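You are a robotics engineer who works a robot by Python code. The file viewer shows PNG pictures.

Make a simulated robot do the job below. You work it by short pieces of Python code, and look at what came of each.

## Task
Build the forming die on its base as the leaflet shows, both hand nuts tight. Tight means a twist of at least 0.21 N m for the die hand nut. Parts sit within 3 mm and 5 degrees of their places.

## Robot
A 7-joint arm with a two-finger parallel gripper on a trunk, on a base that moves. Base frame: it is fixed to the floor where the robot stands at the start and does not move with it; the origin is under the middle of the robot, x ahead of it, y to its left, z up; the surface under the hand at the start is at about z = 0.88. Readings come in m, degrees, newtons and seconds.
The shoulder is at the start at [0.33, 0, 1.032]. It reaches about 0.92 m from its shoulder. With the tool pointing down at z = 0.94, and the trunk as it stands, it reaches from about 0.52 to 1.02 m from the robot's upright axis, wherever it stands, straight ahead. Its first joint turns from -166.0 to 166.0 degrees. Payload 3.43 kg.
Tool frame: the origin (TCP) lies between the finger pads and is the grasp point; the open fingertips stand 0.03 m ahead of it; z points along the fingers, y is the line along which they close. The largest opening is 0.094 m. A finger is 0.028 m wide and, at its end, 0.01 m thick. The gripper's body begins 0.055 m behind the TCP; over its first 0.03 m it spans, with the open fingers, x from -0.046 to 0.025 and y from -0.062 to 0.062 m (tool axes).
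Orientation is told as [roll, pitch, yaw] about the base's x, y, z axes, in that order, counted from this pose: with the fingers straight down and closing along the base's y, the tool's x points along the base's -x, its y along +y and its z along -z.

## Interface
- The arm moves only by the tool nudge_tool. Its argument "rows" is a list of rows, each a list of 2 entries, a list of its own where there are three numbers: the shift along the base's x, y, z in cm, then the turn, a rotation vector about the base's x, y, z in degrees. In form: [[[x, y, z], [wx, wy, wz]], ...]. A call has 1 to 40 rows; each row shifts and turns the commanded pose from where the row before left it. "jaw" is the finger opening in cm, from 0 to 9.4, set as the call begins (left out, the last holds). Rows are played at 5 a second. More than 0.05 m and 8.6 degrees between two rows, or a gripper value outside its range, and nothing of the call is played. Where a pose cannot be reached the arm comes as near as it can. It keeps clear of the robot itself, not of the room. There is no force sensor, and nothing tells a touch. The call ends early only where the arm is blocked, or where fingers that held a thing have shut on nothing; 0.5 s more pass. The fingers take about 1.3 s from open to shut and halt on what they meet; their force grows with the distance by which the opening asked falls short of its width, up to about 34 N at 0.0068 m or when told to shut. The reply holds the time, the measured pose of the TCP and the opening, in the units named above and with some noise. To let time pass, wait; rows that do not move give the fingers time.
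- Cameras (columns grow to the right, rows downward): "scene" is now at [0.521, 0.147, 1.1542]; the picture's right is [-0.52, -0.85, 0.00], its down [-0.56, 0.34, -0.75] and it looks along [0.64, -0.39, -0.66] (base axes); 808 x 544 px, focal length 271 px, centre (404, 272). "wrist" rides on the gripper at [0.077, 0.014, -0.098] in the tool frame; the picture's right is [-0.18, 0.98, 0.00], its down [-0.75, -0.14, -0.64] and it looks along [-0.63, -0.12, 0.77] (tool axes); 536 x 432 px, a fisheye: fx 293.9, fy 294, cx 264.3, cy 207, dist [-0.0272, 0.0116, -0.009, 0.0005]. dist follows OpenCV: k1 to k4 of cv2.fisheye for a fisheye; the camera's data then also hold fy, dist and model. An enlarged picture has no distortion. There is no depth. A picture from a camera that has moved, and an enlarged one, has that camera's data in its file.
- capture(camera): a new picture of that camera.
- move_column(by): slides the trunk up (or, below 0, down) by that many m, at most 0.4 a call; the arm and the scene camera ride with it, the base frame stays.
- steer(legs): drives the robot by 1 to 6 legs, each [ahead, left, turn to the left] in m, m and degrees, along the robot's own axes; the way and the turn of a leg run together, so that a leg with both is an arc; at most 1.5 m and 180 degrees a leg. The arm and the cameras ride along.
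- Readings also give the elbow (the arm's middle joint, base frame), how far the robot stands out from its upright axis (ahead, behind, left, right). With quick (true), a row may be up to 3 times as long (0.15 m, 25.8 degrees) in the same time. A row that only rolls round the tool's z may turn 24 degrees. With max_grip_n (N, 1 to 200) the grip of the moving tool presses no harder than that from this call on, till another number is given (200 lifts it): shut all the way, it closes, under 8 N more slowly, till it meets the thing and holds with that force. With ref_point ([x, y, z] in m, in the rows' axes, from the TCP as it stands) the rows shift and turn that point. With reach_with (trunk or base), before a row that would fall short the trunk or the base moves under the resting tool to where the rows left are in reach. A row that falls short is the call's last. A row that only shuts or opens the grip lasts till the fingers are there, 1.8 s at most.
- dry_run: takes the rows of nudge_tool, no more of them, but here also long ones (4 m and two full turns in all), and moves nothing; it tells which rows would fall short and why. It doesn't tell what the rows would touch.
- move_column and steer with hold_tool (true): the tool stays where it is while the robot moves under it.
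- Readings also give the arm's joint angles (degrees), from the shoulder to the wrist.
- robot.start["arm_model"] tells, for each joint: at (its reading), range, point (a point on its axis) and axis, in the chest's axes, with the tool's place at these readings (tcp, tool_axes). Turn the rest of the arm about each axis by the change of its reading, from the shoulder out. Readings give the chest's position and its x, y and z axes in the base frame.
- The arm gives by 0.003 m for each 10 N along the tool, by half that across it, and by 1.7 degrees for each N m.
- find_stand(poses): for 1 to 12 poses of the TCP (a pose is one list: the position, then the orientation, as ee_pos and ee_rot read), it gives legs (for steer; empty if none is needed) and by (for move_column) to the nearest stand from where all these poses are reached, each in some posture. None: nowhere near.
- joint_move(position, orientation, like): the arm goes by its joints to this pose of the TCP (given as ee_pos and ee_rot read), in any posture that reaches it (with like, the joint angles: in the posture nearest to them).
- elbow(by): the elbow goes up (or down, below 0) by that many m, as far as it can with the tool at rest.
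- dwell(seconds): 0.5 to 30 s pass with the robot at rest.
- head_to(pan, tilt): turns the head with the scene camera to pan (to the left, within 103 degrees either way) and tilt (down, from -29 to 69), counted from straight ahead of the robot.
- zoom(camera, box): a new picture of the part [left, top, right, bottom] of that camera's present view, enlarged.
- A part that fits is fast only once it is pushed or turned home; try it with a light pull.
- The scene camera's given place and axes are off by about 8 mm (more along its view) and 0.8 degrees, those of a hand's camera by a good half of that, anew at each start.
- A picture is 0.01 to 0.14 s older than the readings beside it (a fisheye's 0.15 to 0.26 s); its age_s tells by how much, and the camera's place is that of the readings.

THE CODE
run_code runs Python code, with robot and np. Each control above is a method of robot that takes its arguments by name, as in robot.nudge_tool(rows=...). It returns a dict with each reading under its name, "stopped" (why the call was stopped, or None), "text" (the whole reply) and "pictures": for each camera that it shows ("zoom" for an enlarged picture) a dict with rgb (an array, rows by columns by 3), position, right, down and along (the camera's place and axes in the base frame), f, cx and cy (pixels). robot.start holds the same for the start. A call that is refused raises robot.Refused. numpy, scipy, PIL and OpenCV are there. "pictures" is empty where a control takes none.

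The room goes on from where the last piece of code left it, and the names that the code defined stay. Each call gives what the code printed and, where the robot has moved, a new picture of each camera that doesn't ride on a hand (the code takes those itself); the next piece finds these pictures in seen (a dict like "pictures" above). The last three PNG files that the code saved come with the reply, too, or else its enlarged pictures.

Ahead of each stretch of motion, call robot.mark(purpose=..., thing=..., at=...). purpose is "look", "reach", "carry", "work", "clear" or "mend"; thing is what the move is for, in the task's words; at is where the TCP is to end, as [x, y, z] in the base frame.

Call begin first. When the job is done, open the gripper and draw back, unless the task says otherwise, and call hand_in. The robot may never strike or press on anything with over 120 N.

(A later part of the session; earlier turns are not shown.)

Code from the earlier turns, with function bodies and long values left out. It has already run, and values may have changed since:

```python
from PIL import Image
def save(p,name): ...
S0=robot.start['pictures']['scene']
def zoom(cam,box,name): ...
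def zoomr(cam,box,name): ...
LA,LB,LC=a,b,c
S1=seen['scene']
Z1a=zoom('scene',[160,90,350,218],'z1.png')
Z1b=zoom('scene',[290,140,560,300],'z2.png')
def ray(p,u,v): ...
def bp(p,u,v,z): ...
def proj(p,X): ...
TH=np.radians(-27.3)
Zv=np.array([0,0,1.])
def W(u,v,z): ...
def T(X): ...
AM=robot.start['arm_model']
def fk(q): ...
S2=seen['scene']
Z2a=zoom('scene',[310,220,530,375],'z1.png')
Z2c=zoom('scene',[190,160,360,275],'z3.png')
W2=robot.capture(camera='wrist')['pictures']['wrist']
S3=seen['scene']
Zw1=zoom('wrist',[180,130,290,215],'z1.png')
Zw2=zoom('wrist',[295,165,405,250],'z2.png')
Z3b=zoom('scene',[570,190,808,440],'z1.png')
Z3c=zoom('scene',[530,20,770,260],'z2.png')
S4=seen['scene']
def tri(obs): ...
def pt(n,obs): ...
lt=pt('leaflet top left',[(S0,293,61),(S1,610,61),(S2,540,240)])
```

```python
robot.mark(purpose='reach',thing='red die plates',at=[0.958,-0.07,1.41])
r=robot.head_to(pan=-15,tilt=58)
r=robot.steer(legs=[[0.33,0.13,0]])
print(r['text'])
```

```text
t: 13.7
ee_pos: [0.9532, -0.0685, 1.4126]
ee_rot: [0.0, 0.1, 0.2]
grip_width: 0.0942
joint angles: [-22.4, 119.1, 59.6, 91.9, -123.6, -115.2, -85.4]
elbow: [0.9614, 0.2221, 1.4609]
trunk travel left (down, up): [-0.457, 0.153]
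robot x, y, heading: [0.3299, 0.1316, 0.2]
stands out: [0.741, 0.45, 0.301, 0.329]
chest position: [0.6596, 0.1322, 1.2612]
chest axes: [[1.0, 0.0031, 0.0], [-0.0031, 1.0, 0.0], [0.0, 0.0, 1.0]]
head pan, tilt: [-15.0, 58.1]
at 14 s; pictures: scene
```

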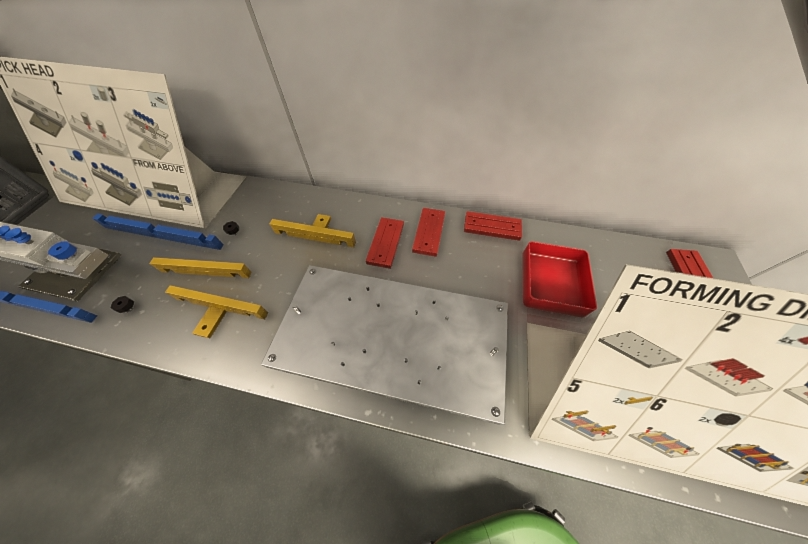

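```python
S5=seen['scene']; RA=r
print({k:v for k,v in S5.items() if k!='rgb'})
Z5a=zoom('scene',[255,255,515,430],'z1.png')
Z5b=zoom('scene',[360,185,530,285],'z2.png')
W5=robot.capture(camera='wrist')['pictures']['wrist']; save(W5,'w0.png')
print({k:v for k,v in W5.items() if k!='rgb'})
```

```text
{'position': array([0.8422, 0.3084, 1.3596]), 'right': array([-0.2557, -0.9668,  0.    ]), 'down': array([-0.8203,  0.217 , -0.5291]), 'along': array([ 0.5115, -0.1353, -0.8485]), 'f': 270.8, 'cx': 404.0, 'cy': 272.0, 'age_s': 0.106}
{'position': array([ 0.8754, -0.0539,  1.5104]), 'right': array([0.1802, 0.9836, 0.001 ]), 'down': array([ 0.7536, -0.1388,  0.6425]), 'along': array([ 0.632 , -0.115 , -0.7664]), 'f': 293.9, 'cx': 264.3, 'cy': 207.0, 'fy': 294.0, 'dist': array([-0.0272,  0.0116, -0.009 ,  0.0005]), 'model': 'fisheye', 'age_s': 0.203}
at 14 s; pictures: z1.png, z2.png, w0.png
```

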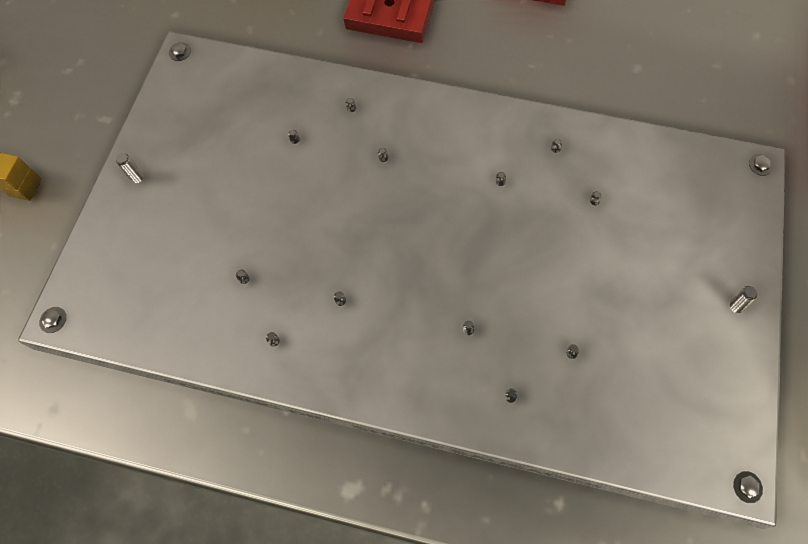

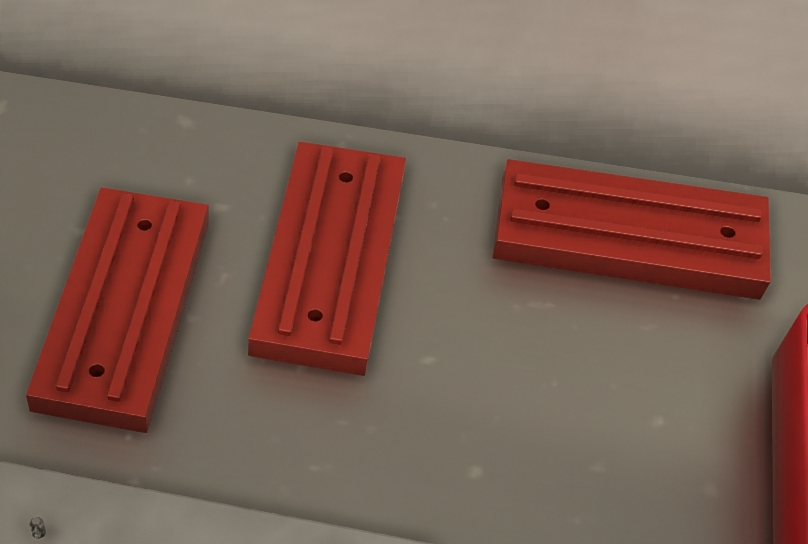

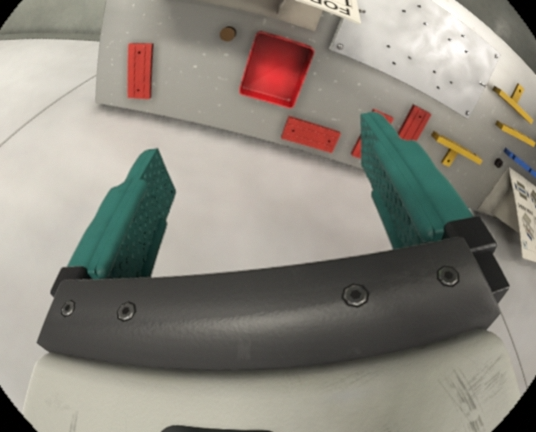

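```python
W5a=zoom('wrist',[100,30,180,110],'z1.png')
W5b=zoom('wrist',[270,95,350,175],'z2.png')
W5c=zoom('wrist',[325,0,425,100],'z3.png')
W5d=zoom('wrist',[400,10,510,120],'z4.png')
W5e=zoom('wrist',[390,90,490,190],'z5.png')
Z5c=zoom('scene',[630,220,765,310],'z6.png')
def tile(ps,name,cols=2):
    ims=[np.asarray(p['rgb'] if isinstance(p,dict) else p).astype(np.uint8) for p in ps]
    h=max(i.shape[0] for i in ims);w=max(i.shape[1] for i in ims)
    rows=(len(ims)+cols-1)//cols
    o=np.zeros((rows*h,cols*w,3),np.uint8)
    for k,i in enumerate(ims): o[k//cols*h:k//cols*h+i.shape[0],k%cols*w:k%cols*w+i.shape[1]]=i
    Image.fromarray(o).save(name)
import os
for i in range(1,6): os.remove(f'z{i}.png')
tile([W5a,W5b,W5c,W5d],'t1.png')
save(W5e,'t2.png')
for p in (W5a,W5b,W5c,W5d,W5e): print({k:v for k,v in p.items() if k!='rgb'})
```

```text
{'position': array([ 0.8754, -0.0539,  1.5104]), 'right': array([0.1802, 0.9836, 0.001 ]), 'down': array([ 0.7536, -0.1388,  0.6425]), 'along': array([ 0.632 , -0.115 , -0.7664]), 'f': 1178.0, 'cx': 892.4, 'cy': 953.4, 'age_s': 0.203}
{'position': array([ 0.8754, -0.0539,  1.5104]), 'right': array([0.1802, 0.9836, 0.001 ]), 'down': array([ 0.7536, -0.1388,  0.6425]), 'along': array([ 0.632 , -0.115 , -0.7664]), 'f': 1749.6, 'cx': -27.8, 'cy': 727.3, 'age_s': 0.203}
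{'position': array([ 0.8754, -0.0539,  1.5104]), 'right': array([0.1802, 0.9836, 0.001 ]), 'down': array([ 0.7536, -0.1388,  0.6425]), 'along': array([ 0.632 , -0.115 , -0.7664]), 'f': 857.1, 'cx': -164.3, 'cy': 869.0, 'age_s': 0.203}
{'position': array([ 0.8754, -0.0539,  1.5104]), 'right': array([0.1802, 0.9836, 0.001 ]), 'down': array([ 0.7536, -0.1388,  0.6425]), 'along': array([ 0.632 , -0.115 , -0.7664]), 'f': 516.8, 'cx': -268.4, 'cy': 676.2, 'age_s': 0.203}
{'position': array([ 0.8754, -0.0539,  1.5104]), 'right': array([0.1802, 0.9836, 0.001 ]), 'down': array([ 0.7536, -0.1388,  0.6425]), 'along': array([ 0.632 , -0.115 , -0.7664]), 'f': 868.4, 'cx': -398.9, 'cy': 537.0, 'age_s': 0.203}
at 14 s; pictures: z6.png, t1.png, t2.png
```

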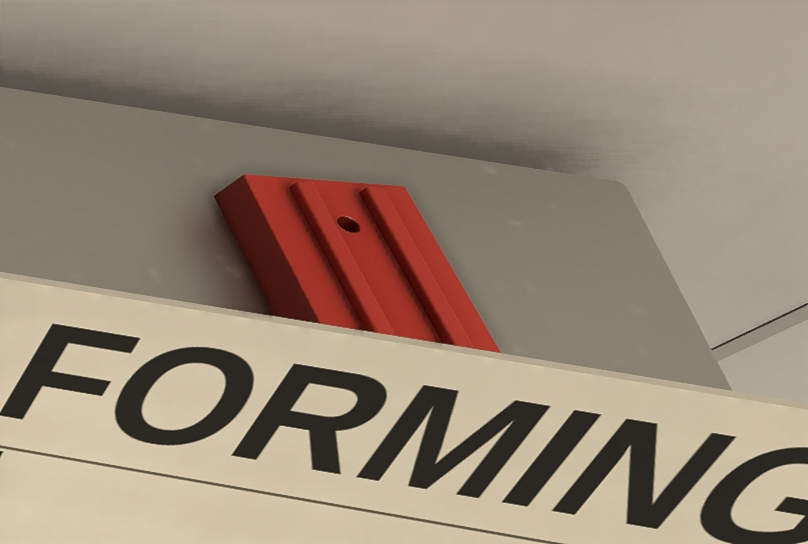

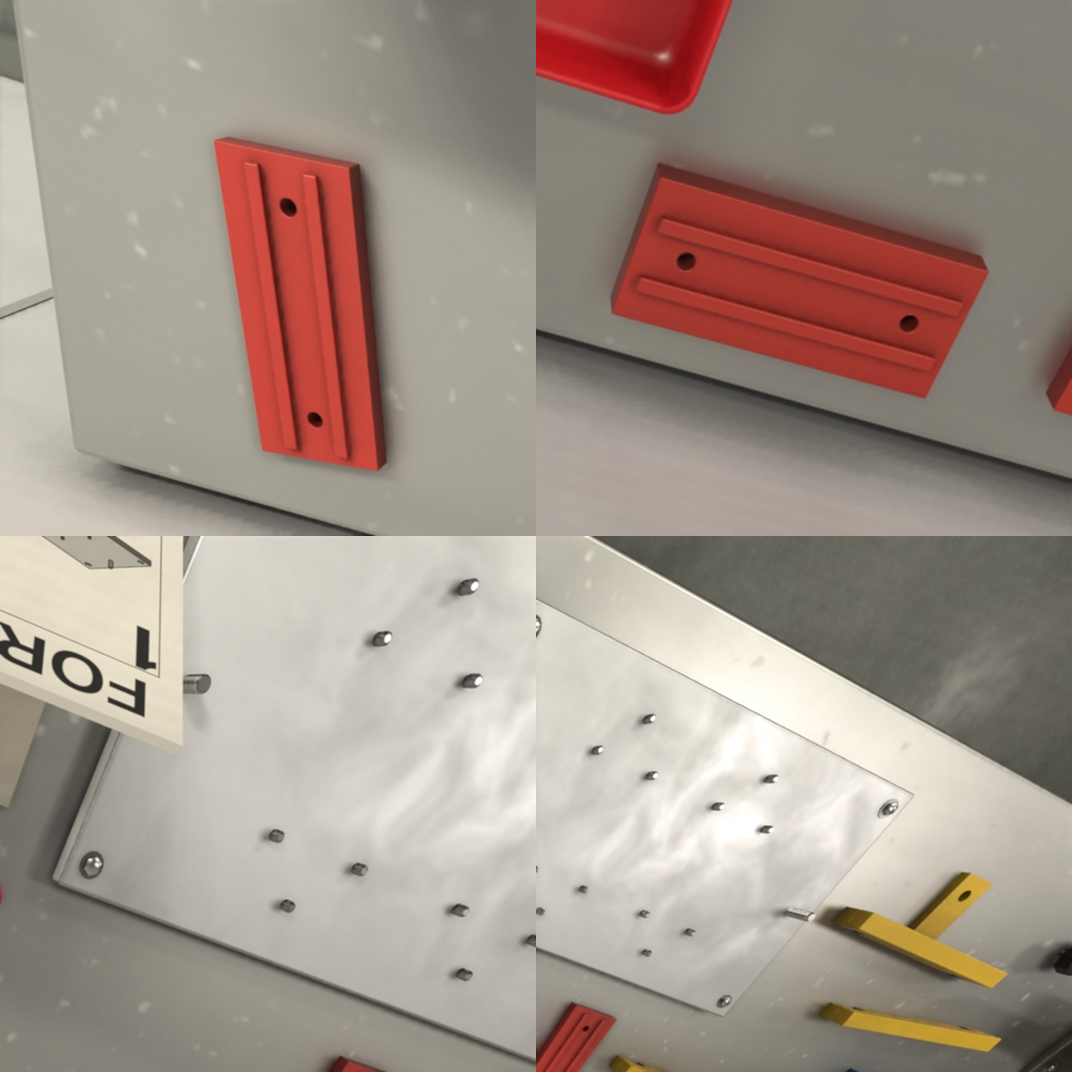

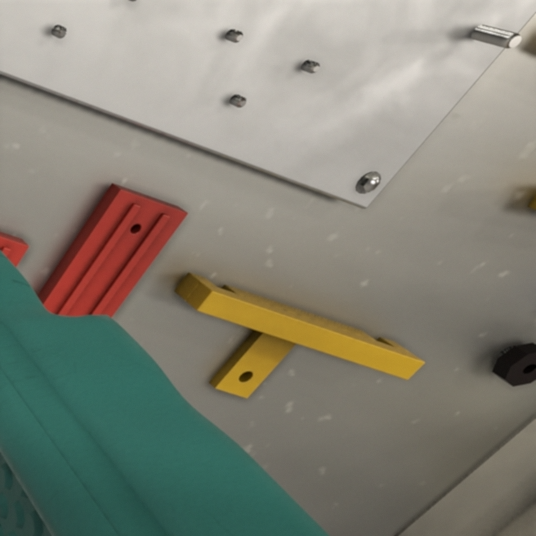

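```python
lib=r'''
import numpy as np, cv2
from scipy.spatial.transform import Rotation as Rot
from scipy.optimize import least_squares
from scipy.ndimage import map_coordinates, gaussian_filter
P={}; PRI={}
def par(n,v,s):
    P[n]=np.atleast_1d(np.array(v,float)); PRI[n]=(P[n].copy(),np.broadcast_to(np.array(s,float),P[n].shape).copy())
def rv(w): return cv2.Rodrigues(np.asarray(w,float))[0]
def Rz(a): c,s=np.cos(a),np.sin(a); return np.array([[c,-s,0],[s,c,0],[0,0,1.]])
def campose(p,Q=None):
    Q=P if Q is None else Q
    if '_R' not in p:
        R=np.stack([p['right'],p['down'],p['along']],1);u,_,vt=np.linalg.svd(R);p['_R']=u@vt
    R=p['_R'];d=Q[p['cam']];o=np.array(p['position'])+R@d[:3];R=R@rv(d[3:])
    if p.get('view'):
        d=Q[p['view']];o=o+d[:3];R=rv(d[3:])@R
    if p.get('stand'):
        d=Q[p['stand']];Rs=Rz(d[2]);c=np.array([1.0,0.3,0]);o=Rs@(o-c)+c+[d[0],d[1],0];R=Rs@R
    return o,R
def cal(p):
    o,R=campose(p);q=dict(p);q.update(position=o,right=R[:,0],down=R[:,1],along=R[:,2]);return q
def pj(p,X,Q=None):
    o,R=campose(p,Q);c=(np.atleast_2d(X)-o)@R
    if p.get('model')=='fisheye':
        r=np.hypot(c[:,0],c[:,1]); th=np.arctan2(r,c[:,2]); k=p['dist']
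        td=th*(1+k[0]*th**2+k[1]*th**4+k[2]*th**6+k[3]*th**8)
        return np.stack([p['cx']+p['f']*td*c[:,0]/r,p['cy']+p['fy']*td*c[:,1]/r],1)
    z=np.maximum(c[:,2],1e-3)
    return np.stack([p['cx']+p['f']*c[:,0]/z,p['cy']+p['f']*c[:,1]/z],1)
class Track(dict):
    def __init__(s,d): super().__init__(d); s.used=set()
    def __getitem__(s,k): s.used.add(k); return dict.__getitem__(s,k)
def solve(terms,free=None,fixed=(),iters=8,verbose=True):
    # terms: dict name -> f(Q) giving whitened residuals; robust Gauss-Newton
    dep={}
    for n,f in terms.items():
        t=Track(P);f(t);dep[n]=t.used
    names=sorted(set().union(*dep.values()))
    names=[n for n in names if (free is None or n in free) and n not in fixed]
    idx={};k=0
    for n in names: idx[n]=np.arange(k,k+len(P[n]));k+=len(P[n])
    sg=np.concatenate([PRI[n][1] for n in names])
    for it in range(iters):
        H=np.eye(k);g=np.concatenate([(P[n]-PRI[n][0])/PRI[n][1] for n in names])
        for tn,f in terms.items():
            ns=[n for n in dep[tn] if n in idx]
            if not ns: continue
            r=f(P);J=[];I=[]
            if len(r)==0: continue
            for n in ns:
                for j in range(len(P[n])):
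                    v=P[n][j];P[n][j]=v+1e-6;J.append((f(P)-r)/1e-6*PRI[n][1][j]);P[n][j]=v;I.append(idx[n][j])
            J=np.array(J).T;w=1/(1+(r/getattr(f,'c',2.0))**2)
            H[np.ix_(I,I)]+=J.T@(J*w[:,None]);g[I]+=J.T@(w*r)
        d=-np.linalg.solve(H,g)*sg
        for n in names: P[n]+=d[idx[n]]
        if np.abs(d).max()<1e-6: break
    sd=np.sqrt(np.diag(np.linalg.inv(H)))*sg
    SD={n:sd[idx[n]] for n in names}
    if verbose:
        for n in names:
            if verbose is True or n in verbose: print(n,np.round(P[n]*1000,2),'+-',np.round(SD[n]*1000,2))
    return SD
def ptterm(p,fn,uv,s=1.0):
    uv=np.array(uv,float)
    return lambda Q:((pj(p,fn(Q),Q)-uv)/s).ravel()
'''
exec(lib)
par('scene',[0]*6,[.006,.006,.008,.012,.012,.012]);par('wrist',[0]*6,[.003,.003,.005,.007,.007,.007])
par('st0',[0,0,0],[.005,.005,.005])
def tag(ps,cam,view,stand=None,s=(.0003,.0007)):
    if view and view not in P: par(view,[0]*6,[s[0]]*3+[s[1]]*3)
    for p in ps: p['cam']=cam;p['view']=view;p['stand']=stand
tag([S1,Z1a,Z1b],'scene','v1','st0',(.0007,.001));tag([S2,Z2a,Z2c],'scene','v2','st0',(.0007,.001));tag([S3,Z3b,Z3c],'scene','v3','st0',(.0007,.001));tag([S4],'scene','v4','st0',(.0007,.001))
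tag([W2,Zw1,Zw2],'wrist','vw2','st0');tag([S5,Z5a,Z5b,Z5c],'scene','v5',None,(.0007,.001));tag([W5,W5a,W5b,W5c,W5d,W5e],'wrist','vw5')
# die frame: x along u (away), y along v (left), z=0 at top
par('die',list(W(.74,.71,.90))+[TH],[.05,.05,.03,.1]);par('tz',[.88],.02)
par('dieD',[.1,.195,.04,.034,.088,.065,.061,.175,.01,.025],[.02]*8+[.002,.01]) # half u, half v, pin u, pin v1, v2, rail u, rail v, stud v, pin h, stud h
def dieW(Q,L): d=Q['die'];return np.atleast_2d(L)@Rz(d[3]).T+d[:3]
def diept(Q,n):
    hu,hv,pu,v1,v2,ru,rv_,sv,ph,sh=Q['dieD']
    su={'n':-1,'f':1}
    if n[0]=='c': return [su[n[1]]*hu,hv if n[2]=='l' else -hv,0]
    if n[0]=='b': return [su[n[1]]*hu,hv if n[2]=='l' else -hv,Q['tz'][0]-Q['die'][2]]
    if n[0]=='p': return [su[n[1]]*pu,[v2,v1,-v1,-v2][int(n[2])],ph/2]
    if n[0]=='r': return [su[n[1]]*ru,rv_ if n[2]=='l' else -rv_,ph/2]
    if n[0]=='s': return [0,sv if n[1]=='l' else -sv,sh if n[2]=='t' else 0]
TERMS={}
def dieobs(name,p,d,s=1.5):
    ks=list(d);TERMS[name]=ptterm(p,lambda Q:dieW(Q,[diept(Q,k) for k in ks]),[d[k] for k in ks],s)
dieobs('d5a',Z5a,dict(cfl=(169,32),cfr=(785,149),cnl=(19,341),cnr=(775,524),pf0=(293.5,136.5),pf1=(383,155.5),pf2=(501,179),pf3=(595.5,198.5),pn0=(242.5,276.5),pn1=(339.5,298.5),pn2=(468.5,328),pn3=(572.5,351.5),rfl=(351,105),rfr=(557,146),rnl=(272.5,339.5),rnr=(511.5,395.5),slt=(122,160),srt=(750,292),slb=(138,179),srb=(737,307)))
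dieobs('d1b',Z1b,dict(cfl=(235,131),cfr=(704,281),cnl=(32,223),cnr=(556,459),bnr=(552,488),bnl=(36,246),pf0=(284,183),pf1=(345,203.5),pf2=(430.5,233),pf3=(505.5,258),pn0=(199,228),pn1=(261.5,253),pn2=(351,289),pn3=(430,320),rfl=(337.5,179.5),rfr=(489.5,229),rnl=(198,257),rnr=(361.5,326),slt=(156,146),srt=(610,303),slb=(161,179),srb=(600,343)))
dieobs('d3b',Z3b,dict(cfl=(535,66),cfr=(758,516),cnl=(324,47),cnr=(441,475),bnr=(425,476),pf0=(515.5,145),pf1=(538.5,198.5),pf2=(573.5,275.5),pf3=(603.5,345),pn0=(415,135),pn1=(433,187.5),pn2=(459,263),pn3=(482,330),rfl=(560.5,174),rfr=(626.5,314),rnl=(391,157),rnr=(433.5,292),slt=(450,58),srt=(620,454),slb=(434,73),srb=(584,457)))
dieobs('dw5c',W5c,dict(cfr=(60,347),pf1=(460,374),pf2=(358,333),pf3=(276,299.5),pn2=(471,145),pn3=(382,103),rfl=(463,438),rfr=(287,370),rnr=(468,51),srt=(203,148)))
dieobs('dw5d',W5d,dict(cfl=(187,480),cnl=(378,259),pf0=(153.5,396),pf1=(108,377.5),pf2=(46,353),pn0=(230,293),pn1=(182,270),pn2=(116,240),pn3=(62,214),rfl=(110.5,416.5),rnl=(235,243),rnr=(113.5,183),slt=(275,380)))
dieobs('dw5e',W5e,dict(cfl=(366,207),pf0=(310,66),pf1=(233,35),rfl=(237.5,100.5),rfr=(59,31.5),slt=(515,41)))
# red plates
par('redD',[.057,.0265,.015,.04,.052,.0105,.002,.003,.0035],[.01,.01,.005,.01,.005,.003,.001,.002,.001]) # half len, half wid, h, hole x, rib half len, rib y, rib half w, rib h, hole r
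for n,q in dict(red1=(.94,.77,0),red2=(.99,.68,0),red3=(1.04,.54,90),red4=(1.0,.125,0)).items(): par(n,list(W(q[0],q[1],0)[:2])+[TH+np.radians(q[2])],[.05,.05,.3])
def tabW(Q,n,L): d=Q[n];return np.atleast_2d(L)@Rz(d[2]).T+[d[0],d[1],Q['tz'][0]]
def redpt(Q,k):
    D=Q['redD'];s={'p':1,'m':-1}
    if k[0]=='h': return [s[k[1]]*D[3],0,D[2]]
    return [s[k[1]]*D[0],s[k[2]]*D[1],D[2] if k[0]=='t' else 0]
def redobs(name,p,n,d,s=1.5):
    ks=list(d);TERMS[name]=ptterm(p,lambda Q:tabW(Q,n,[redpt(Q,k) for k in ks]),[d[k] for k in ks],s)
redobs('r1s',Z5b,'red1',dict(hp=(144.5,225),hm=(96.5,370.5),tpp=(101,187),tpm=(209,205),tmp=(26,395),tmm=(147,417),bmp=(30,411),bmm=(148,432)))
redobs('r2s',Z5b,'red2',dict(hp=(346,177),hm=(315,315.5),tpp=(299,141),tpm=(406,158),tmp=(248,340),tmm=(367,359),bmp=(249,356),bmm=(365,375)))
redobs('r3s',Z5b,'red3',dict(hp=(542.5,205),hm=(728,232),tpp=(495,240),tpm=(507,159),tmp=(770,282),tmm=(768,197),bpp=(493,258),bmp=(761,299)))
redobs('r4s',Z5c,'red4',dict(hp=(348,224),tpp=(245,175),tpm=(406,187),bpp=(214,196)))
redobs('r4w',W5a,'red4',dict(hm=(288.5,207),hp=(315,419.5),tmm=(215,141),tmp=(350,168),tpm=(262,450),tpp=(378,471),bmp=(360,164),bpp=(386,463)))
redobs('r3w',W5b,'red3',dict(hm=(150,261),hp=(373,323),tmm=(77,314),tmp=(125,177),tpm=(390,398),tpp=(452,271),bmp=(124,163),bpp=(446,256)))
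redobs('r1w',W5e,'red1',dict(hm=(135,228),tmm=(120,186),tmp=(187,212)))
redobs('r4w2',Zw1,'red4',dict(hm=(268,248.5),hp=(250.5,382.5),tpm=(199,403),tpp=(296,416)))
redobs('r3w2',Zw2,'red3',dict(hm=(253.5,349.5),hp=(374.5,377),tmm=(207,373),tpm=(378,408),tmp=(247,311)))
solve(TERMS,verbose=['scene','wrist','st0','die','dieD','tz','redD','red1','red2','red3','red4'])
for n,f in TERMS.items(): print(n,np.round(np.sqrt(np.mean(f(P)**2))*1.5,2),end='; ')
```

```text
die [1001.83  292.28  898.24 -474.27] +- [1.43 1.62 3.45 4.36]
dieD [104.08 204.34  45.08  36.9   94.35  74.18  66.09 180.61   9.52  26.78] +- [0.52 0.95 0.25 0.3  0.49 0.38 0.38 0.85 0.73 0.57]
red1 [1217.35  255.24 -472.79] +- [2.1  2.28 5.92]
red2 [1222.14  149.56 -471.63] +- [2.18 2.36 6.06]
red3 [1199.56   -0.16 1107.18] +- [2.32 2.54 4.94]
red4 [ 961.31 -347.53 -363.24] +- [2.83 3.42 5.28]
redD [64.92 27.93 13.05 45.22 52.   10.5   2.    3.    3.5 ] +- [0.33 0.18 0.38 0.29 5.   3.   1.   2.   1.  ]
scene [  1.72  -0.09 -17.12  -0.72  -7.17   0.62] +- [1.27 2.24 2.61 1.69 2.76 3.59]
st0 [-1.74  1.52  0.93] +- [1.86 1.47 1.43]
tz [879.66] +- [3.54]
wrist [ 1.3   0.5  10.91 -5.79  0.24 -1.74] +- [2.01 2.32 2.61 2.02 3.05 3.4 ]
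d5a 0.43; d1b 0.8; d3b 0.93; dw5c 0.53; dw5d 0.49; dw5e 0.78; r1s 0.46; r2s 0.54; r3s 0.68; r4s 0.66; r4w 0.44; r3w 0.53; r1w 1.18; r4w2 0.38; r3w2 1.07;
at 14 s; pictures: none, as the robot has not moved
```

```python
FBL=[110,125,200,215];FBR=[330,100,440,210]
F0l=zoom('wrist',FBL,'z1.png');F0r=zoom('wrist',FBR,'z2.png')
tag([F0l,F0r],'wrist','vw5')
def up(p,k=2): return cv2.resize(np.asarray(p['rgb']).astype(np.uint8),None,fx=k,fy=k,interpolation=cv2.INTER_CUBIC)
def bright(im,g=0.6): return (255*(im/255.)**g).astype(np.uint8)
Image.fromarray(bright(up(F0l))).save('z1.png');Image.fromarray(bright(up(F0r))).save('z2.png')
print('wall foot',T(bp(cal(W5),20,39,0)),T(bp(cal(W5),90,35,0)))
print('back edge',T(bp(cal(Z5b),0,71,.88)),T(bp(cal(Z5b),807,194,.88)))
# wall seam (vertical line) from two stands
def az(p,u,v): q=cal(p);d=ray(q,u,v);return q['position'][:2],d[:2]/np.linalg.norm(d[:2])
(o1,d1),(o2,d2)=az(S2,398,150),az(S5,283,100)
s=np.linalg.solve(np.c_[d1,-d2],o2-o1);print('seam',T(np.r_[o1+s[0]*d1,1]))
R0=np.diag([-1.,1,-1])
def toolR(rot): return Rot.from_euler('xyz',rot,degrees=True).as_matrix()@R0
Rt=toolR(RA['ee_rot']);print(Rt.T@(W5['position']-RA['ee_pos']),Rt.T@np.stack([W5['right'],W5['down'],W5['along']],1))
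for p,sy in((F0l,-1),(F0r,1)):
    print(2*pj(p,np.array([[x,sy*.0471,.03] for x in(.014,0,-.014)])@Rt.T+RA['ee_pos']))
```

```text
wall foot [ 1.166  -1.1166  0.    ] [ 1.1323 -0.5362  0.    ]
back edge [1.1129 0.8949 0.88  ] [1.1138 0.4615 0.88  ]
seam [1.0919 1.0097 1.    ]
[ 0.0779  0.0149 -0.0977] [[-0.1836 -0.752  -0.6329]
 [ 0.983  -0.1414 -0.1172]
 [-0.0013 -0.6438  0.7653]]
[[638.9125 384.5285]
 [755.0279 625.2571]
 [857.5228 837.7481]]
[[242.2114 309.3892]
 [234.2521 524.573 ]
 [227.3001 712.5235]]
at 14 s; pictures: z1.png, z2.png
```

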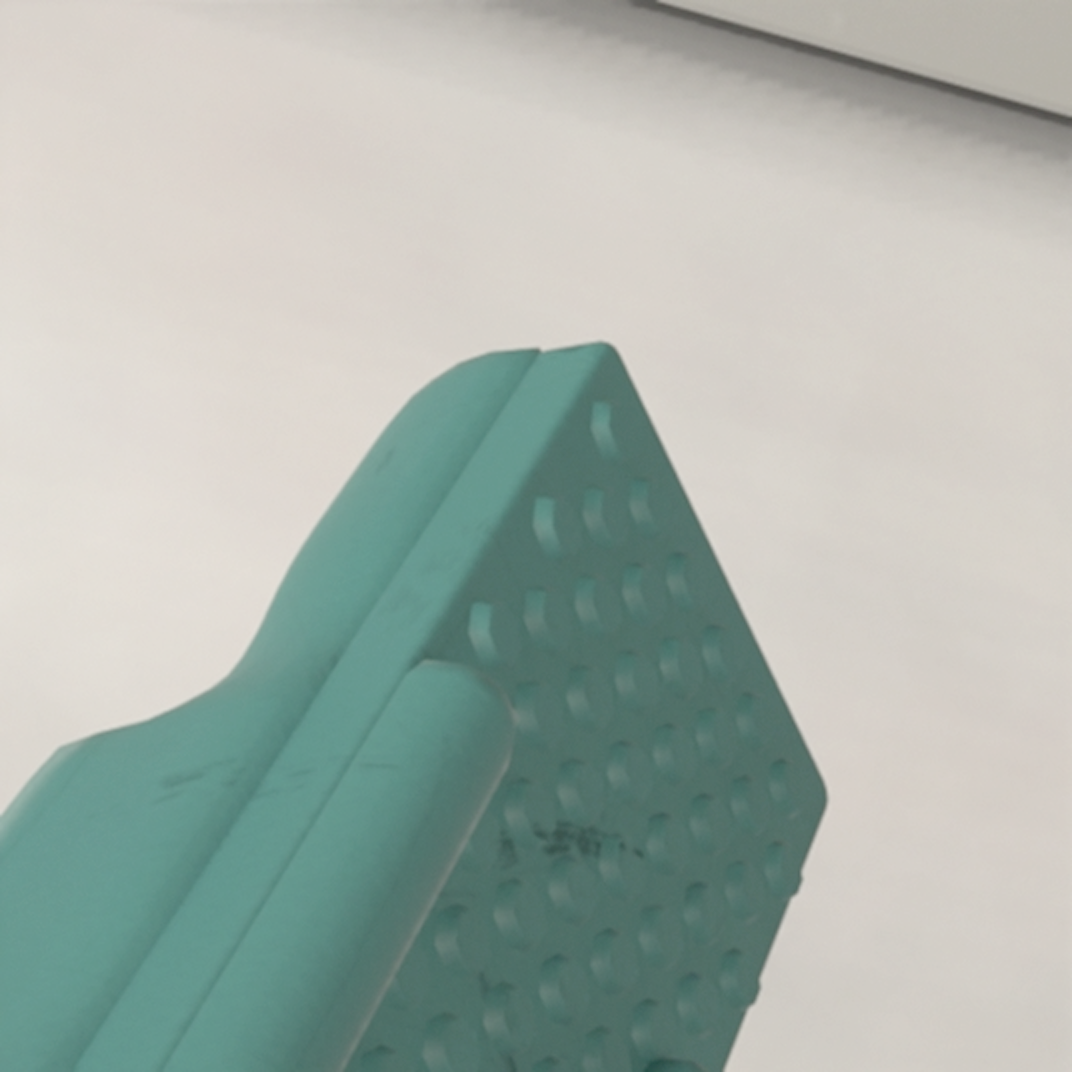

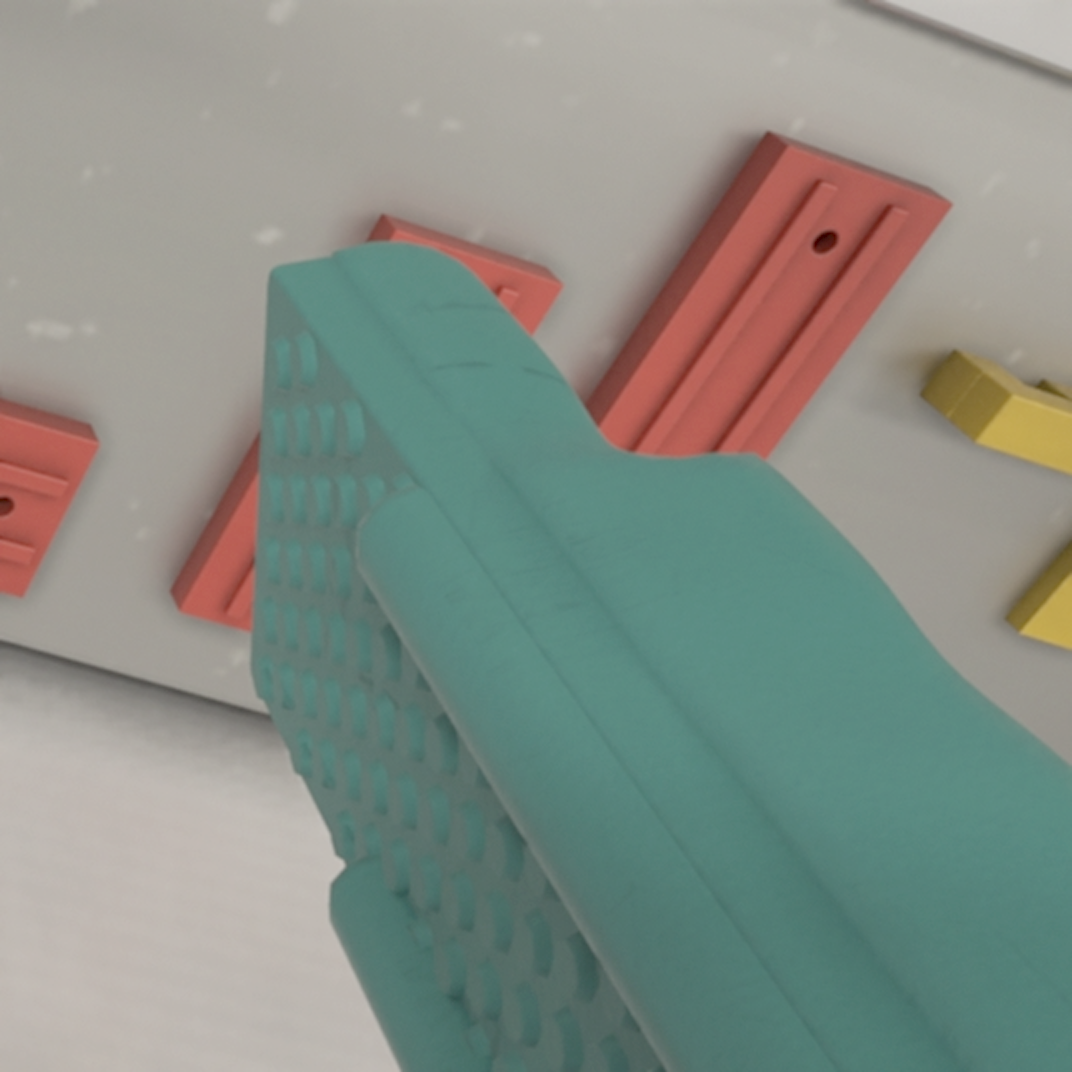

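```python
CT=np.array([0.077,0.014,-0.098])
def camR(p):
    R=np.stack([p['right'],p['down'],p['along']],1);u,_,vt=np.linalg.svd(R);return u@vt
RC=Rot.from_matrix([toolR(RA['ee_rot']).T@camR(W5),toolR([.1,0,0]).T@camR(W2),toolR([.1,0,0]).T@camR(LA)]).mean().as_matrix()
def toolpose(p):
    R=camR(p)@RC.T; return np.array(p['position'])-R@CT,R
def toolW(Q,p,L):
    t,R=toolpose(p)
    if p.get('view'):
        d=Q[p['view']];Rv=rv(d[3:]);o=np.array(p['position']);t=o+d[:3]+Rv@(t-o);R=Rv@R
    if p.get('stand'):
        d=Q[p['stand']];Rs=Rz(d[2]);c=np.array([1.0,0.3,0]);t=Rs@(t-c)+c+[d[0],d[1],0];R=Rs@R
    return np.atleast_2d(L)@R.T+t
print(toolpose(W2)[0],toolpose(LA)[0],toolpose(W5)[0])
par('fing',[.014,.0005,.03],[.0003,.001,.0004])
def fingobs(name,p,w,sy,near,far):
    TERMS[name]=ptterm(p,lambda Q:toolW(Q,p,[[s*Q['fing'][0],sy*(w/2+Q['fing'][1]),Q['fing'][2]] for s in(1,-1)]),[near,far],1.5)
fingobs('f0l',F0l,.0942,-1,(306.5,170),(415,398.5));fingobs('f0r',F0r,.0942,1,(135.5,133.5),(125,332.5))
solve(TERMS,verbose=['scene','wrist','fing','st0','die','dieD','tz','redD','red1','red2','red3','red4'])
print(TERMS['f0l'](P),TERMS['f0r'](P))

STATE={'r':RA}
def mkrows(p0,R_0,wps,vmax=0.042,wmax=7.5,blend=0.04,ramp=3):
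    """wps: list of (pos, yaw_deg or (roll,pitch,yaw)); rounded corners, eased ends"""
    e0=Rot.from_matrix(R_0@R0.T).as_euler('xyz',degrees=True)
    if 'yaw' in STATE: e0[2]+=360*np.round((STATE['yaw']-e0[2])/360)
    k=vmax/wmax
    pts=[np.r_[p0,e0*k]]+[np.r_[p,np.array([0,0,y] if np.isscalar(y) else y)*k] for p,y in wps]
    def ln(d): return max(np.linalg.norm(d[:3]),np.linalg.norm(d[3:]))
    cur=[pts[0]]
    for i in range(1,len(pts)-1):
        a,b,c=pts[i-1:i+2];bl=blend[i-1] if not np.isscalar(blend) else blend
        A=b+(a-b)*min(bl/max(ln(a-b),1e-9),0.5);C=b+(c-b)*min(bl/max(ln(c-b),1e-9),0.5)
        cur+=[(1-t)**2*A+2*t*(1-t)*b+t*t*C for t in np.linspace(0,1,15)]
    cur.append(pts[-1]);cur=np.array(cur)
    s=np.r_[0,np.cumsum([ln(d) for d in np.diff(cur,axis=0)])];L=s[-1]
    n=1
    while True:
        w=np.minimum(1,np.minimum(np.arange(1,n+1),np.arange(n,0,-1))/(ramp+.5))
        if w.sum()*vmax>=L: break
        n+=1
    ss=np.r_[0,np.cumsum(w)/w.sum()*L]
    X=np.stack([np.interp(ss,s,cur[:,j]) for j in range(6)],1)
    Rs=Rot.from_euler('xyz',X[:,3:]/k,degrees=True)
    return [[[float(x) for x in np.round((X[i+1,:3]-X[i,:3])*100,4)],[float(x) for x in np.round((Rs[i+1]*Rs[i].inv()).as_rotvec(degrees=True),4)]] for i in range(n)]
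LOG=[]
def show(r):
    print('t',r['t'],'uvz',T(r['ee_pos']),'rot',r['ee_rot'],'w',r['grip_width'],'q',r['joint angles'],'elbow',T(r['elbow']),'STOP:' if r['stopped'] else '',r['stopped'] or '')
def cur(): r=STATE['r'];return np.array(r['ee_pos']),toolR(r['ee_rot'])
def play(rows,**kw):
    r=robot.nudge_tool(rows=rows,**kw);STATE['r']=r;LOG.append((rows,kw,{k:v for k,v in r.items() if k!='pictures'}));show(r);return r
def go(wps,dry=False,start=None,jaw=None,max_grip_n=None,**kw):
    rows=mkrows(*(start or cur()),wps,**kw)
    if dry: print(len(rows),robot.dry_run(rows=rows)['text']);return
    a={}
    if jaw is not None:a['jaw']=jaw
    if max_grip_n is not None:a['max_grip_n']=max_grip_n
    y=wps[-1][1];STATE['yaw']=y if np.isscalar(y) else y[2]
    return play(rows,**a)
def xyz(n,z): return np.r_[P[n][:2],z]
def yawof(n): return np.degrees(P[n][-1])
go([(W(.93,.62,1.25),-18),(xyz('red1',.975),yawof('red1'))],dry=True,blend=.12)
```

```text
[ 0.6246 -0.2011  1.4108] [ 0.6234 -0.2005  1.1819] [ 0.9525 -0.0675  1.4124]
die [1002.4   293.05  899.65 -473.38] +- [1.11 1.15 2.38 2.18]
dieD [104.06 204.3   45.07  36.88  94.33  74.16  66.07 180.58   9.52  26.78] +- [0.4  0.71 0.2  0.28 0.39 0.29 0.32 0.63 0.72 0.57]
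fing [13.8   1.36 30.02] +- [0.17 0.56 0.4 ]
red1 [1217.83  256.22 -471.97] +- [1.54 1.31 4.54]
red2 [1222.69  150.59 -470.75] +- [1.57 1.2  4.75]
red3 [1200.18    0.92 1107.95] +- [1.55 1.11 3.18]
red4 [ 962.44 -346.29 -362.22] +- [1.34 1.76 3.68]
redD [64.85 27.9  13.04 45.17 52.   10.5   2.    3.    3.5 ] +- [0.25 0.15 0.38 0.25 5.   3.   1.   2.   1.  ]
scene [  1.25  -1.29 -18.03  -1.01  -7.83  -0.04] +- [1.11 1.53 1.78 1.66 1.78 1.79]
st0 [-0.97  1.31  0.76] +- [1.24 0.92 1.39]
tz [881.07] +- [2.44]
wrist [ 1.93  2.2  11.01 -4.86  1.37 -1.99] +- [0.33 0.42 1.6  1.72 2.04 1.48]
[-0.2035  0.2681  0.262  -0.8234] [-0.4252 -0.3711  0.5097  2.0565]
18 would fall short: row 3, 4, 5, 6, 7, 8, 9, 10, 11 (row 3: the arm would meet the robot's body; short by 0.025 m and 1.0 degrees; another posture of the arm reaches the last pose; with reach_with the robot looks for a place from which the rows are in reach)
at 14 s; pictures: scene
```

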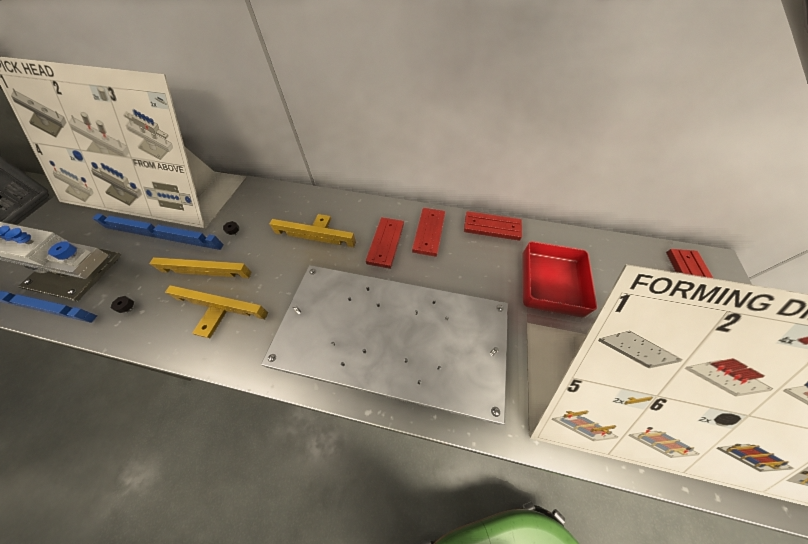

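```python
AX=[np.array(a)/np.linalg.norm(a) for a in AM['axis']];PT=[np.array(p) for p in AM['point']];AT=np.array(AM['at']);LIM=np.array(AM['range'])
def fk(q):
    R=np.eye(3);t=np.zeros(3);pts=[]
    for i in range(7):
        p=PT[i];pts.append(R@p+t);Ri=rv(AX[i]*np.radians(q[i]-AT[i]));t=t+R@(p-Ri@p);R=R@Ri
    return R@np.array(AM['tcp'])+t,R@np.array(AM['tool_axes']).T,np.array(pts)
def swivel(pts):
    w=pts[5]/np.linalg.norm(pts[5]);upv=Zv-w*w[2];upv/=np.linalg.norm(upv);left=np.cross(upv,w)
    return np.degrees(np.arctan2(pts[3]@left,pts[3]@upv))
def ik(pos,yaw,sw,q0,chest=None,head=0):
    chest=np.array(STATE['r']['chest position']) if chest is None else chest
    Rh=Rz(np.radians(head));p=Rh.T@(pos-chest);Rt=Rh.T@toolR([0,0,yaw] if np.isscalar(yaw) else yaw)
    def f(q):
        t,R,pts=fk(q);return np.r_[(t-p)*10,cv2.Rodrigues(R@Rt.T)[0].ravel(),np.radians((swivel(pts)-sw+180)%360-180)]
    s=least_squares(f,q0,max_nfev=60)
    q=(s.x+180)%360-180
    return q,s.cost<1e-8,fk(q)[2]@Rh.T+chest
q0=np.array(RA['joint angles']);print('swivel now',swivel(fk(q0)[2]))
keys=dict(red1=(xyz('red1',.915),-27),dieL=(W(.757,.81,.935),-27),dieLup=(W(.757,.81,1.0),-27),dieR=(W(.757,.626,.935),-27),red3=(xyz('red3',.915),-117),red4=(xyz('red4',.915),-21))
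for n,(p,y) in keys.items():
    q=q0.copy();print(n)
    for sw in (100,60,30,0,-30,-60,-90):
        q,ok,pts=ik(p,y,sw,q);print('  ',sw,ok,np.round(q),'LIM' if np.any((q<LIM[:,0])|(q>LIM[:,1])) else '',T(pts[3]))
```

```text
swivel now 90.42743757285626
red1
   100 True [-50.  73.  87.  68. -73. -86.  10.]  [0.637  0.7585 1.1523]
   60 True [ -44.   96.  127.   68. -112.  -59.   11.]  [0.6752 0.761  1.2776]
   30 True [ -30.  109.  160.   73. -150.  -41.   27.] LIM [0.7313 0.7183 1.3487]
   0 True [ -11.  114. -168.   84.  160.  -32.   60.] LIM [0.7968 0.6463 1.3802]
   -30 True [   7.  110. -143.   91.  120.  -41.   87.]  [0.856  0.5631 1.3575]
   -60 True [  21.   97. -121.   93.   96.  -59.   95.]  [0.8901 0.4936 1.2857]
   -90 True [  27.   79. -101.   92.   79.  -80.   94.]  [0.8887 0.457  1.1865]
dieL
   100 True [-84.  72.  92.  98. -72. -90.  13.]  [0.4301 0.7624 1.1487]
   60 True [-75. 102. 123.  98. -99. -56.  10.]  [0.4801 0.7857 1.3182]
   30 True [ -57.  119.  154.  101. -131.  -30.   27.] LIM [0.5737 0.7578 1.4117]
   0 True [ -31.  127. -171.  117.  144.  -13.   99.] LIM [0.6884 0.6945 1.4541]
   -30 True [  -5.  120. -145.  121.   97.  -30.  133.]  [0.7992 0.616  1.4214]
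   -60 True [  13.  103. -122.  121.   85.  -56.  133.]  [0.8713 0.5434 1.3257]
   -90 True [  21.   81. -105.  121.   75.  -82.  129.]  [0.8845 0.495  1.195 ]
dieLup
   100 True [-84.  78.  87. 100. -78. -95.  11.]  [0.4297 0.7717 1.1832]
   60 True [ -77.  108.  118.  101. -105.  -60.   12.]  [0.468  0.7747 1.3611]
   30 True [ -60.  127.  151.  104. -137.  -35.   31.] LIM [0.5566 0.7345 1.4592]
   0 True [ -31.  136. -169.  117.  157.  -21.   87.] LIM [0.6714 0.6657 1.5009]
   -30 True [  -1.  128. -137.  123.  110.  -35.  124.] LIM [0.7862 0.5892 1.4672]
   -60 True [  15.  109. -114.  124.   94.  -60.  130.]  [0.8666 0.5266 1.3673]
   -90 True [ 22.  86. -97. 124.  83. -86. 130.]  [0.8897 0.4932 1.2304]
dieR
   100 True [-80.  71. 100. 126. -69. -93. -20.]  [0.4565 0.7638 1.1347]
   60 True [-66. 103. 122. 125. -82. -56. -31.]  [0.5376 0.7868 1.3272]
   30 True [-45. 122. 148. 125. -93. -27. -33.] LIM [0.643  0.7301 1.4318]
   0 False [ -14.  130. -180.  127.  -90.   -0.  -49.] LIM [0.7568 0.6258 1.469 ]
   -30 True [  17.  122. -148.  125.  -87.   27.  -65.] LIM [0.8471 0.5007 1.4318]
   -60 True [  37.  103. -122.  125.  -98.   56.  -67.]  [0.8911 0.3894 1.3272]
   -90 True [  49.   79. -105.  125. -107.   84.  -74.]  [0.8765 0.3212 1.1843]
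red3
   100 True [-26.  72.  88.  72. -72. -87.  71.]  [0.7647 0.6833 1.1502]
   60 True [ -19.   97.  126.   72. -110.  -58.   72.]  [0.803  0.668  1.2825]
   30 True [  -5.  110.  159.   77. -148.  -39.   88.] LIM [0.8369 0.6013 1.357 ]
   0 True [  15.  116. -169.   89.  159.  -29.  126.] LIM [0.8655 0.5026 1.3901]
   -30 True [  35.  111. -143.   95.  117.  -39.  154.]  [0.8825 0.3965 1.3659]
   -60 True [  49.   97. -121.   97.   95.  -58.  162.]  [0.882  0.3151 1.2904]
   -90 True [  55.   79. -102.   96.   78.  -80.  160.]  [0.8632 0.2811 1.1862]
red4
   100 True [ 19.  72.  87.  69. -73. -86. -67.]  [0.8813 0.4347 1.1515]
   60 True [  26.   96.  127.   70. -111.  -59.  -67.]  [0.8972 0.3987 1.2794]
   30 True [  40.  109.  160.   75. -149.  -40.  -50.] LIM [0.8758 0.3299 1.3518]
   0 True [  59.  115. -169.   86.  160.  -31.  -15.] LIM [0.8293 0.242  1.3839]
   -30 True [  78.  110. -143.   93.  119.  -40.   12.]  [0.7699 0.1565 1.3607]
   -60 True [  92.   97. -121.   94.   96.  -59.   20.]  [0.715  0.0999 1.2874]
   -90 True [  98.   79. -101.   94.   79.  -80.   19.]  [0.6792 0.0887 1.1864]
at 14 s; pictures: none, as the robot has not moved
```

```python
Ws=zoom('wrist',[20,80,120,160],'z1.png');tag([Ws],'wrist','vw5')
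Zs=zoom('scene',[230,110,365,200],'z2.png');tag([Zs],'scene','v5')
Wf=zoom('wrist',[40,10,120,70],'z3.png');tag([Wf],'wrist','vw5')
im=cv2.resize(np.asarray(W2['rgb']).astype(np.uint8)[70:180,120:230],None,fx=8,fy=8,interpolation=cv2.INTER_CUBIC)
for i in (1,3): os.remove(f'z{i}.png')
tile([Ws,Wf],'t1.png');Image.fromarray(im).save('t2.png')
```

```text
at 14 s; pictures: z2.png, t1.png, t2.png
```

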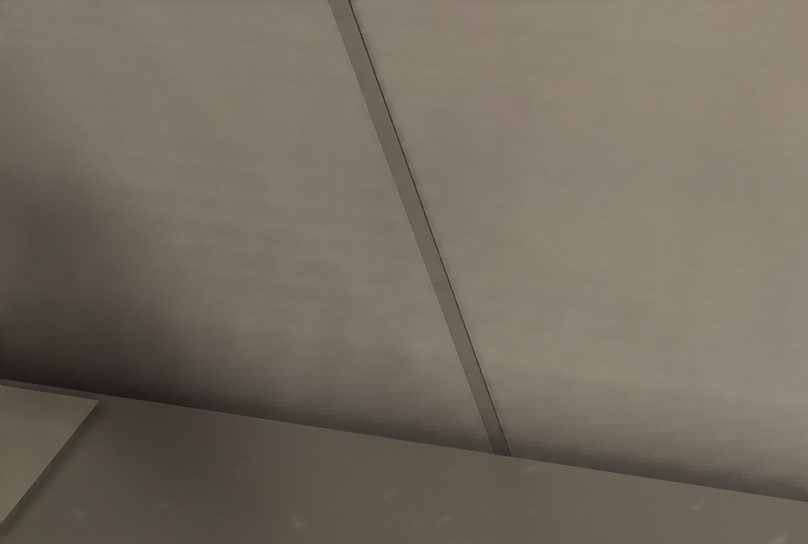

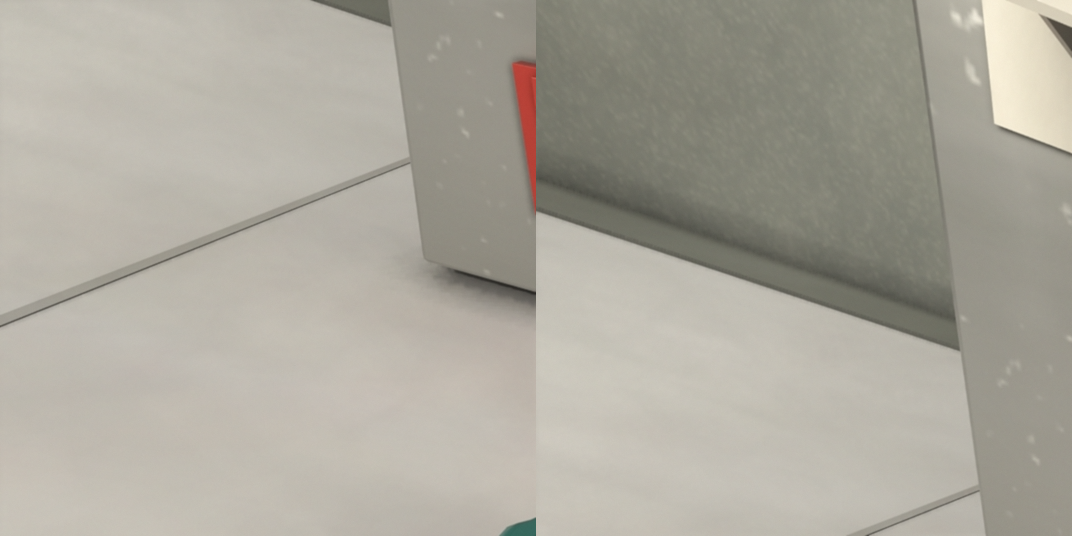

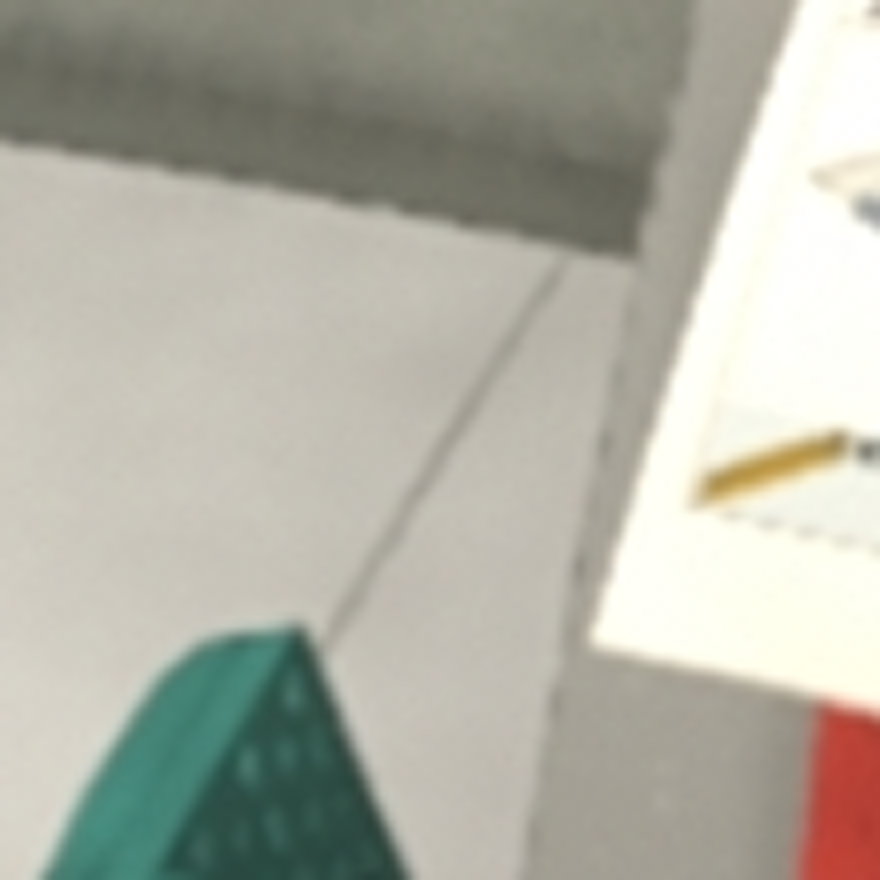

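```python
def vline(obs):
    A=[];b=[]
    for o in obs:
        p,d=az(*o);n=np.array([-d[1],d[0]]);A.append(n);b.append(n@p)
    x=np.linalg.lstsq(np.array(A),np.array(b),rcond=None)[0];print(T(np.r_[x,0]),np.array(A)@x-b)
vline([(W2,120+340/8-.5,70+628/8-.5),(Ws,0,320),(Ws,408,160),(Z5c,807,311)])
vline([(Zs,340,0),(Zs,500,455),(Z1b,324,30),(Z3c,807,365)])
print(T(xyz('red3',0)),T(xyz('red4',0)))
print(T(bp(cal(Wf),995-536,124,.883)),T(bp(cal(W5),228,33,.89)),[T(bp(cal(W5),*q,.93)) for q in[(259,31),(315,47),(295,107),(241,90)]])
y1=yawof('red1')
go([(W(.97,.43,1.2),-12),(W(.97,.68,1.05),-25),(xyz('red1',.975),y1)],dry=True,blend=.12)
go([(W(.97,.50,1.17),-15),(xyz('red1',.985),y1)],dry=True,blend=.12)
go([(W(.98,.55,1.2),-15),(xyz('red1',.985),y1)],dry=True,blend=.12)
go([(xyz('red4',1.1),-21),(xyz('red4',.915),-21)],dry=True,blend=.12)
```

```text
[ 1.131  -0.1176  0.    ] [ 0.      0.0009 -0.0005 -0.0004]
[1.119  1.0296 0.    ] [ 0.0001 -0.0017  0.0001  0.0014]
[1.0661 0.5513 0.    ] [1.0141 0.1337 0.    ]
[0.8387 0.0534 0.883 ] [0.892  0.3072 0.89  ] [array([0.8675, 0.3654, 0.93  ]), array([0.8642, 0.4758, 0.93  ]), array([0.9983, 0.4819, 0.93  ]), array([0.9949, 0.366 , 0.93  ])]
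18 every row is in reach
18 every row is in reach
18 every row is in reach
17 every row is in reach
at 14 s; pictures: scene
```

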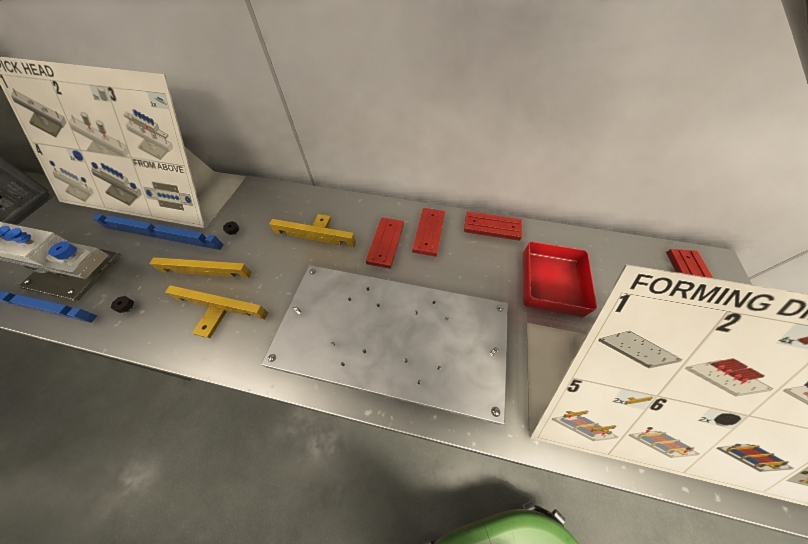

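```python
def longdry(wps):
    p,R=cur();y=STATE.get('yaw',STATE['r']['ee_rot'][2]);rows=[]
    for q,yy in wps:
        n=int(abs(yy-y)//120)+1
        rows+=[[[float(x) for x in (q-p)*100/n],[0,0,float(yy-y)/n]]]*n;p=q;y=yy
    print(robot.dry_run(rows=rows)['text'])
def D(u,v,z): return dieW(P,[u,v,z])[0]
yd=yawof('die')
longdry([(W(.97,.52,1.18),-15),(xyz('red1',.985),y1),(xyz('red1',.915),y1),(xyz('red1',.985),y1),(D(0,.094,.08),yd),(D(0,.094,.033),yd),(D(0,.094,.08),yd),
 (xyz('red2',.985),y1),(xyz('red2',.915),y1),(xyz('red2',.985),y1),(D(0,.037,.08),yd),(D(0,.037,.033),yd),(D(0,.037,.08),yd),
 (xyz('red3',.985),-117),(xyz('red3',.915),-117),(xyz('red3',.985),-117),(D(0,-.037,.08),yd),(D(0,-.037,.033),yd),(D(0,-.037,.08),yd),
 (W(1.0,.6,1.0),yd),(xyz('red4',1.0),-21),(xyz('red4',.915),-21),(xyz('red4',1.0),-21),(W(1.0,.6,1.0),yd),(D(0,-.094,.08),yd),(D(0,-.094,.033),yd)])
```

```text
Traceback (most recent call last):
  File "code22", line 9, in <module>
    longdry([(W(.97,.52,1.18),-15),(xyz('red1',.985),y1),(xyz('red1',.915),y1),(xyz('red1',.985),y1),(D(0,.094,.08),yd),(D(0,.094,.033),yd),(D(0,.094,.08),yd),
    ~~~~~~~^^^^^^^^^^^^^^^^^^^^^^^^^^^^^^^^^^^^^^^^^^^^^^^^^^^^^^^^^^^^^^^^^^^^^^^^^^^^^^^^^^^^^^^^^^^^^^^^^^^^^^^^^^^^^^^^^^^^^^^^^^^^^^^^^^^^^^^^^^^^^^^^^^^^
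  File "code22", line 6, in longdry
    print(robot.dry_run(rows=rows)['text'])
          ~~~~~~~~~~~~~^^^^^^^^^^^
Refused: row 24 goes too far
at 14 s; pictures: scene
```

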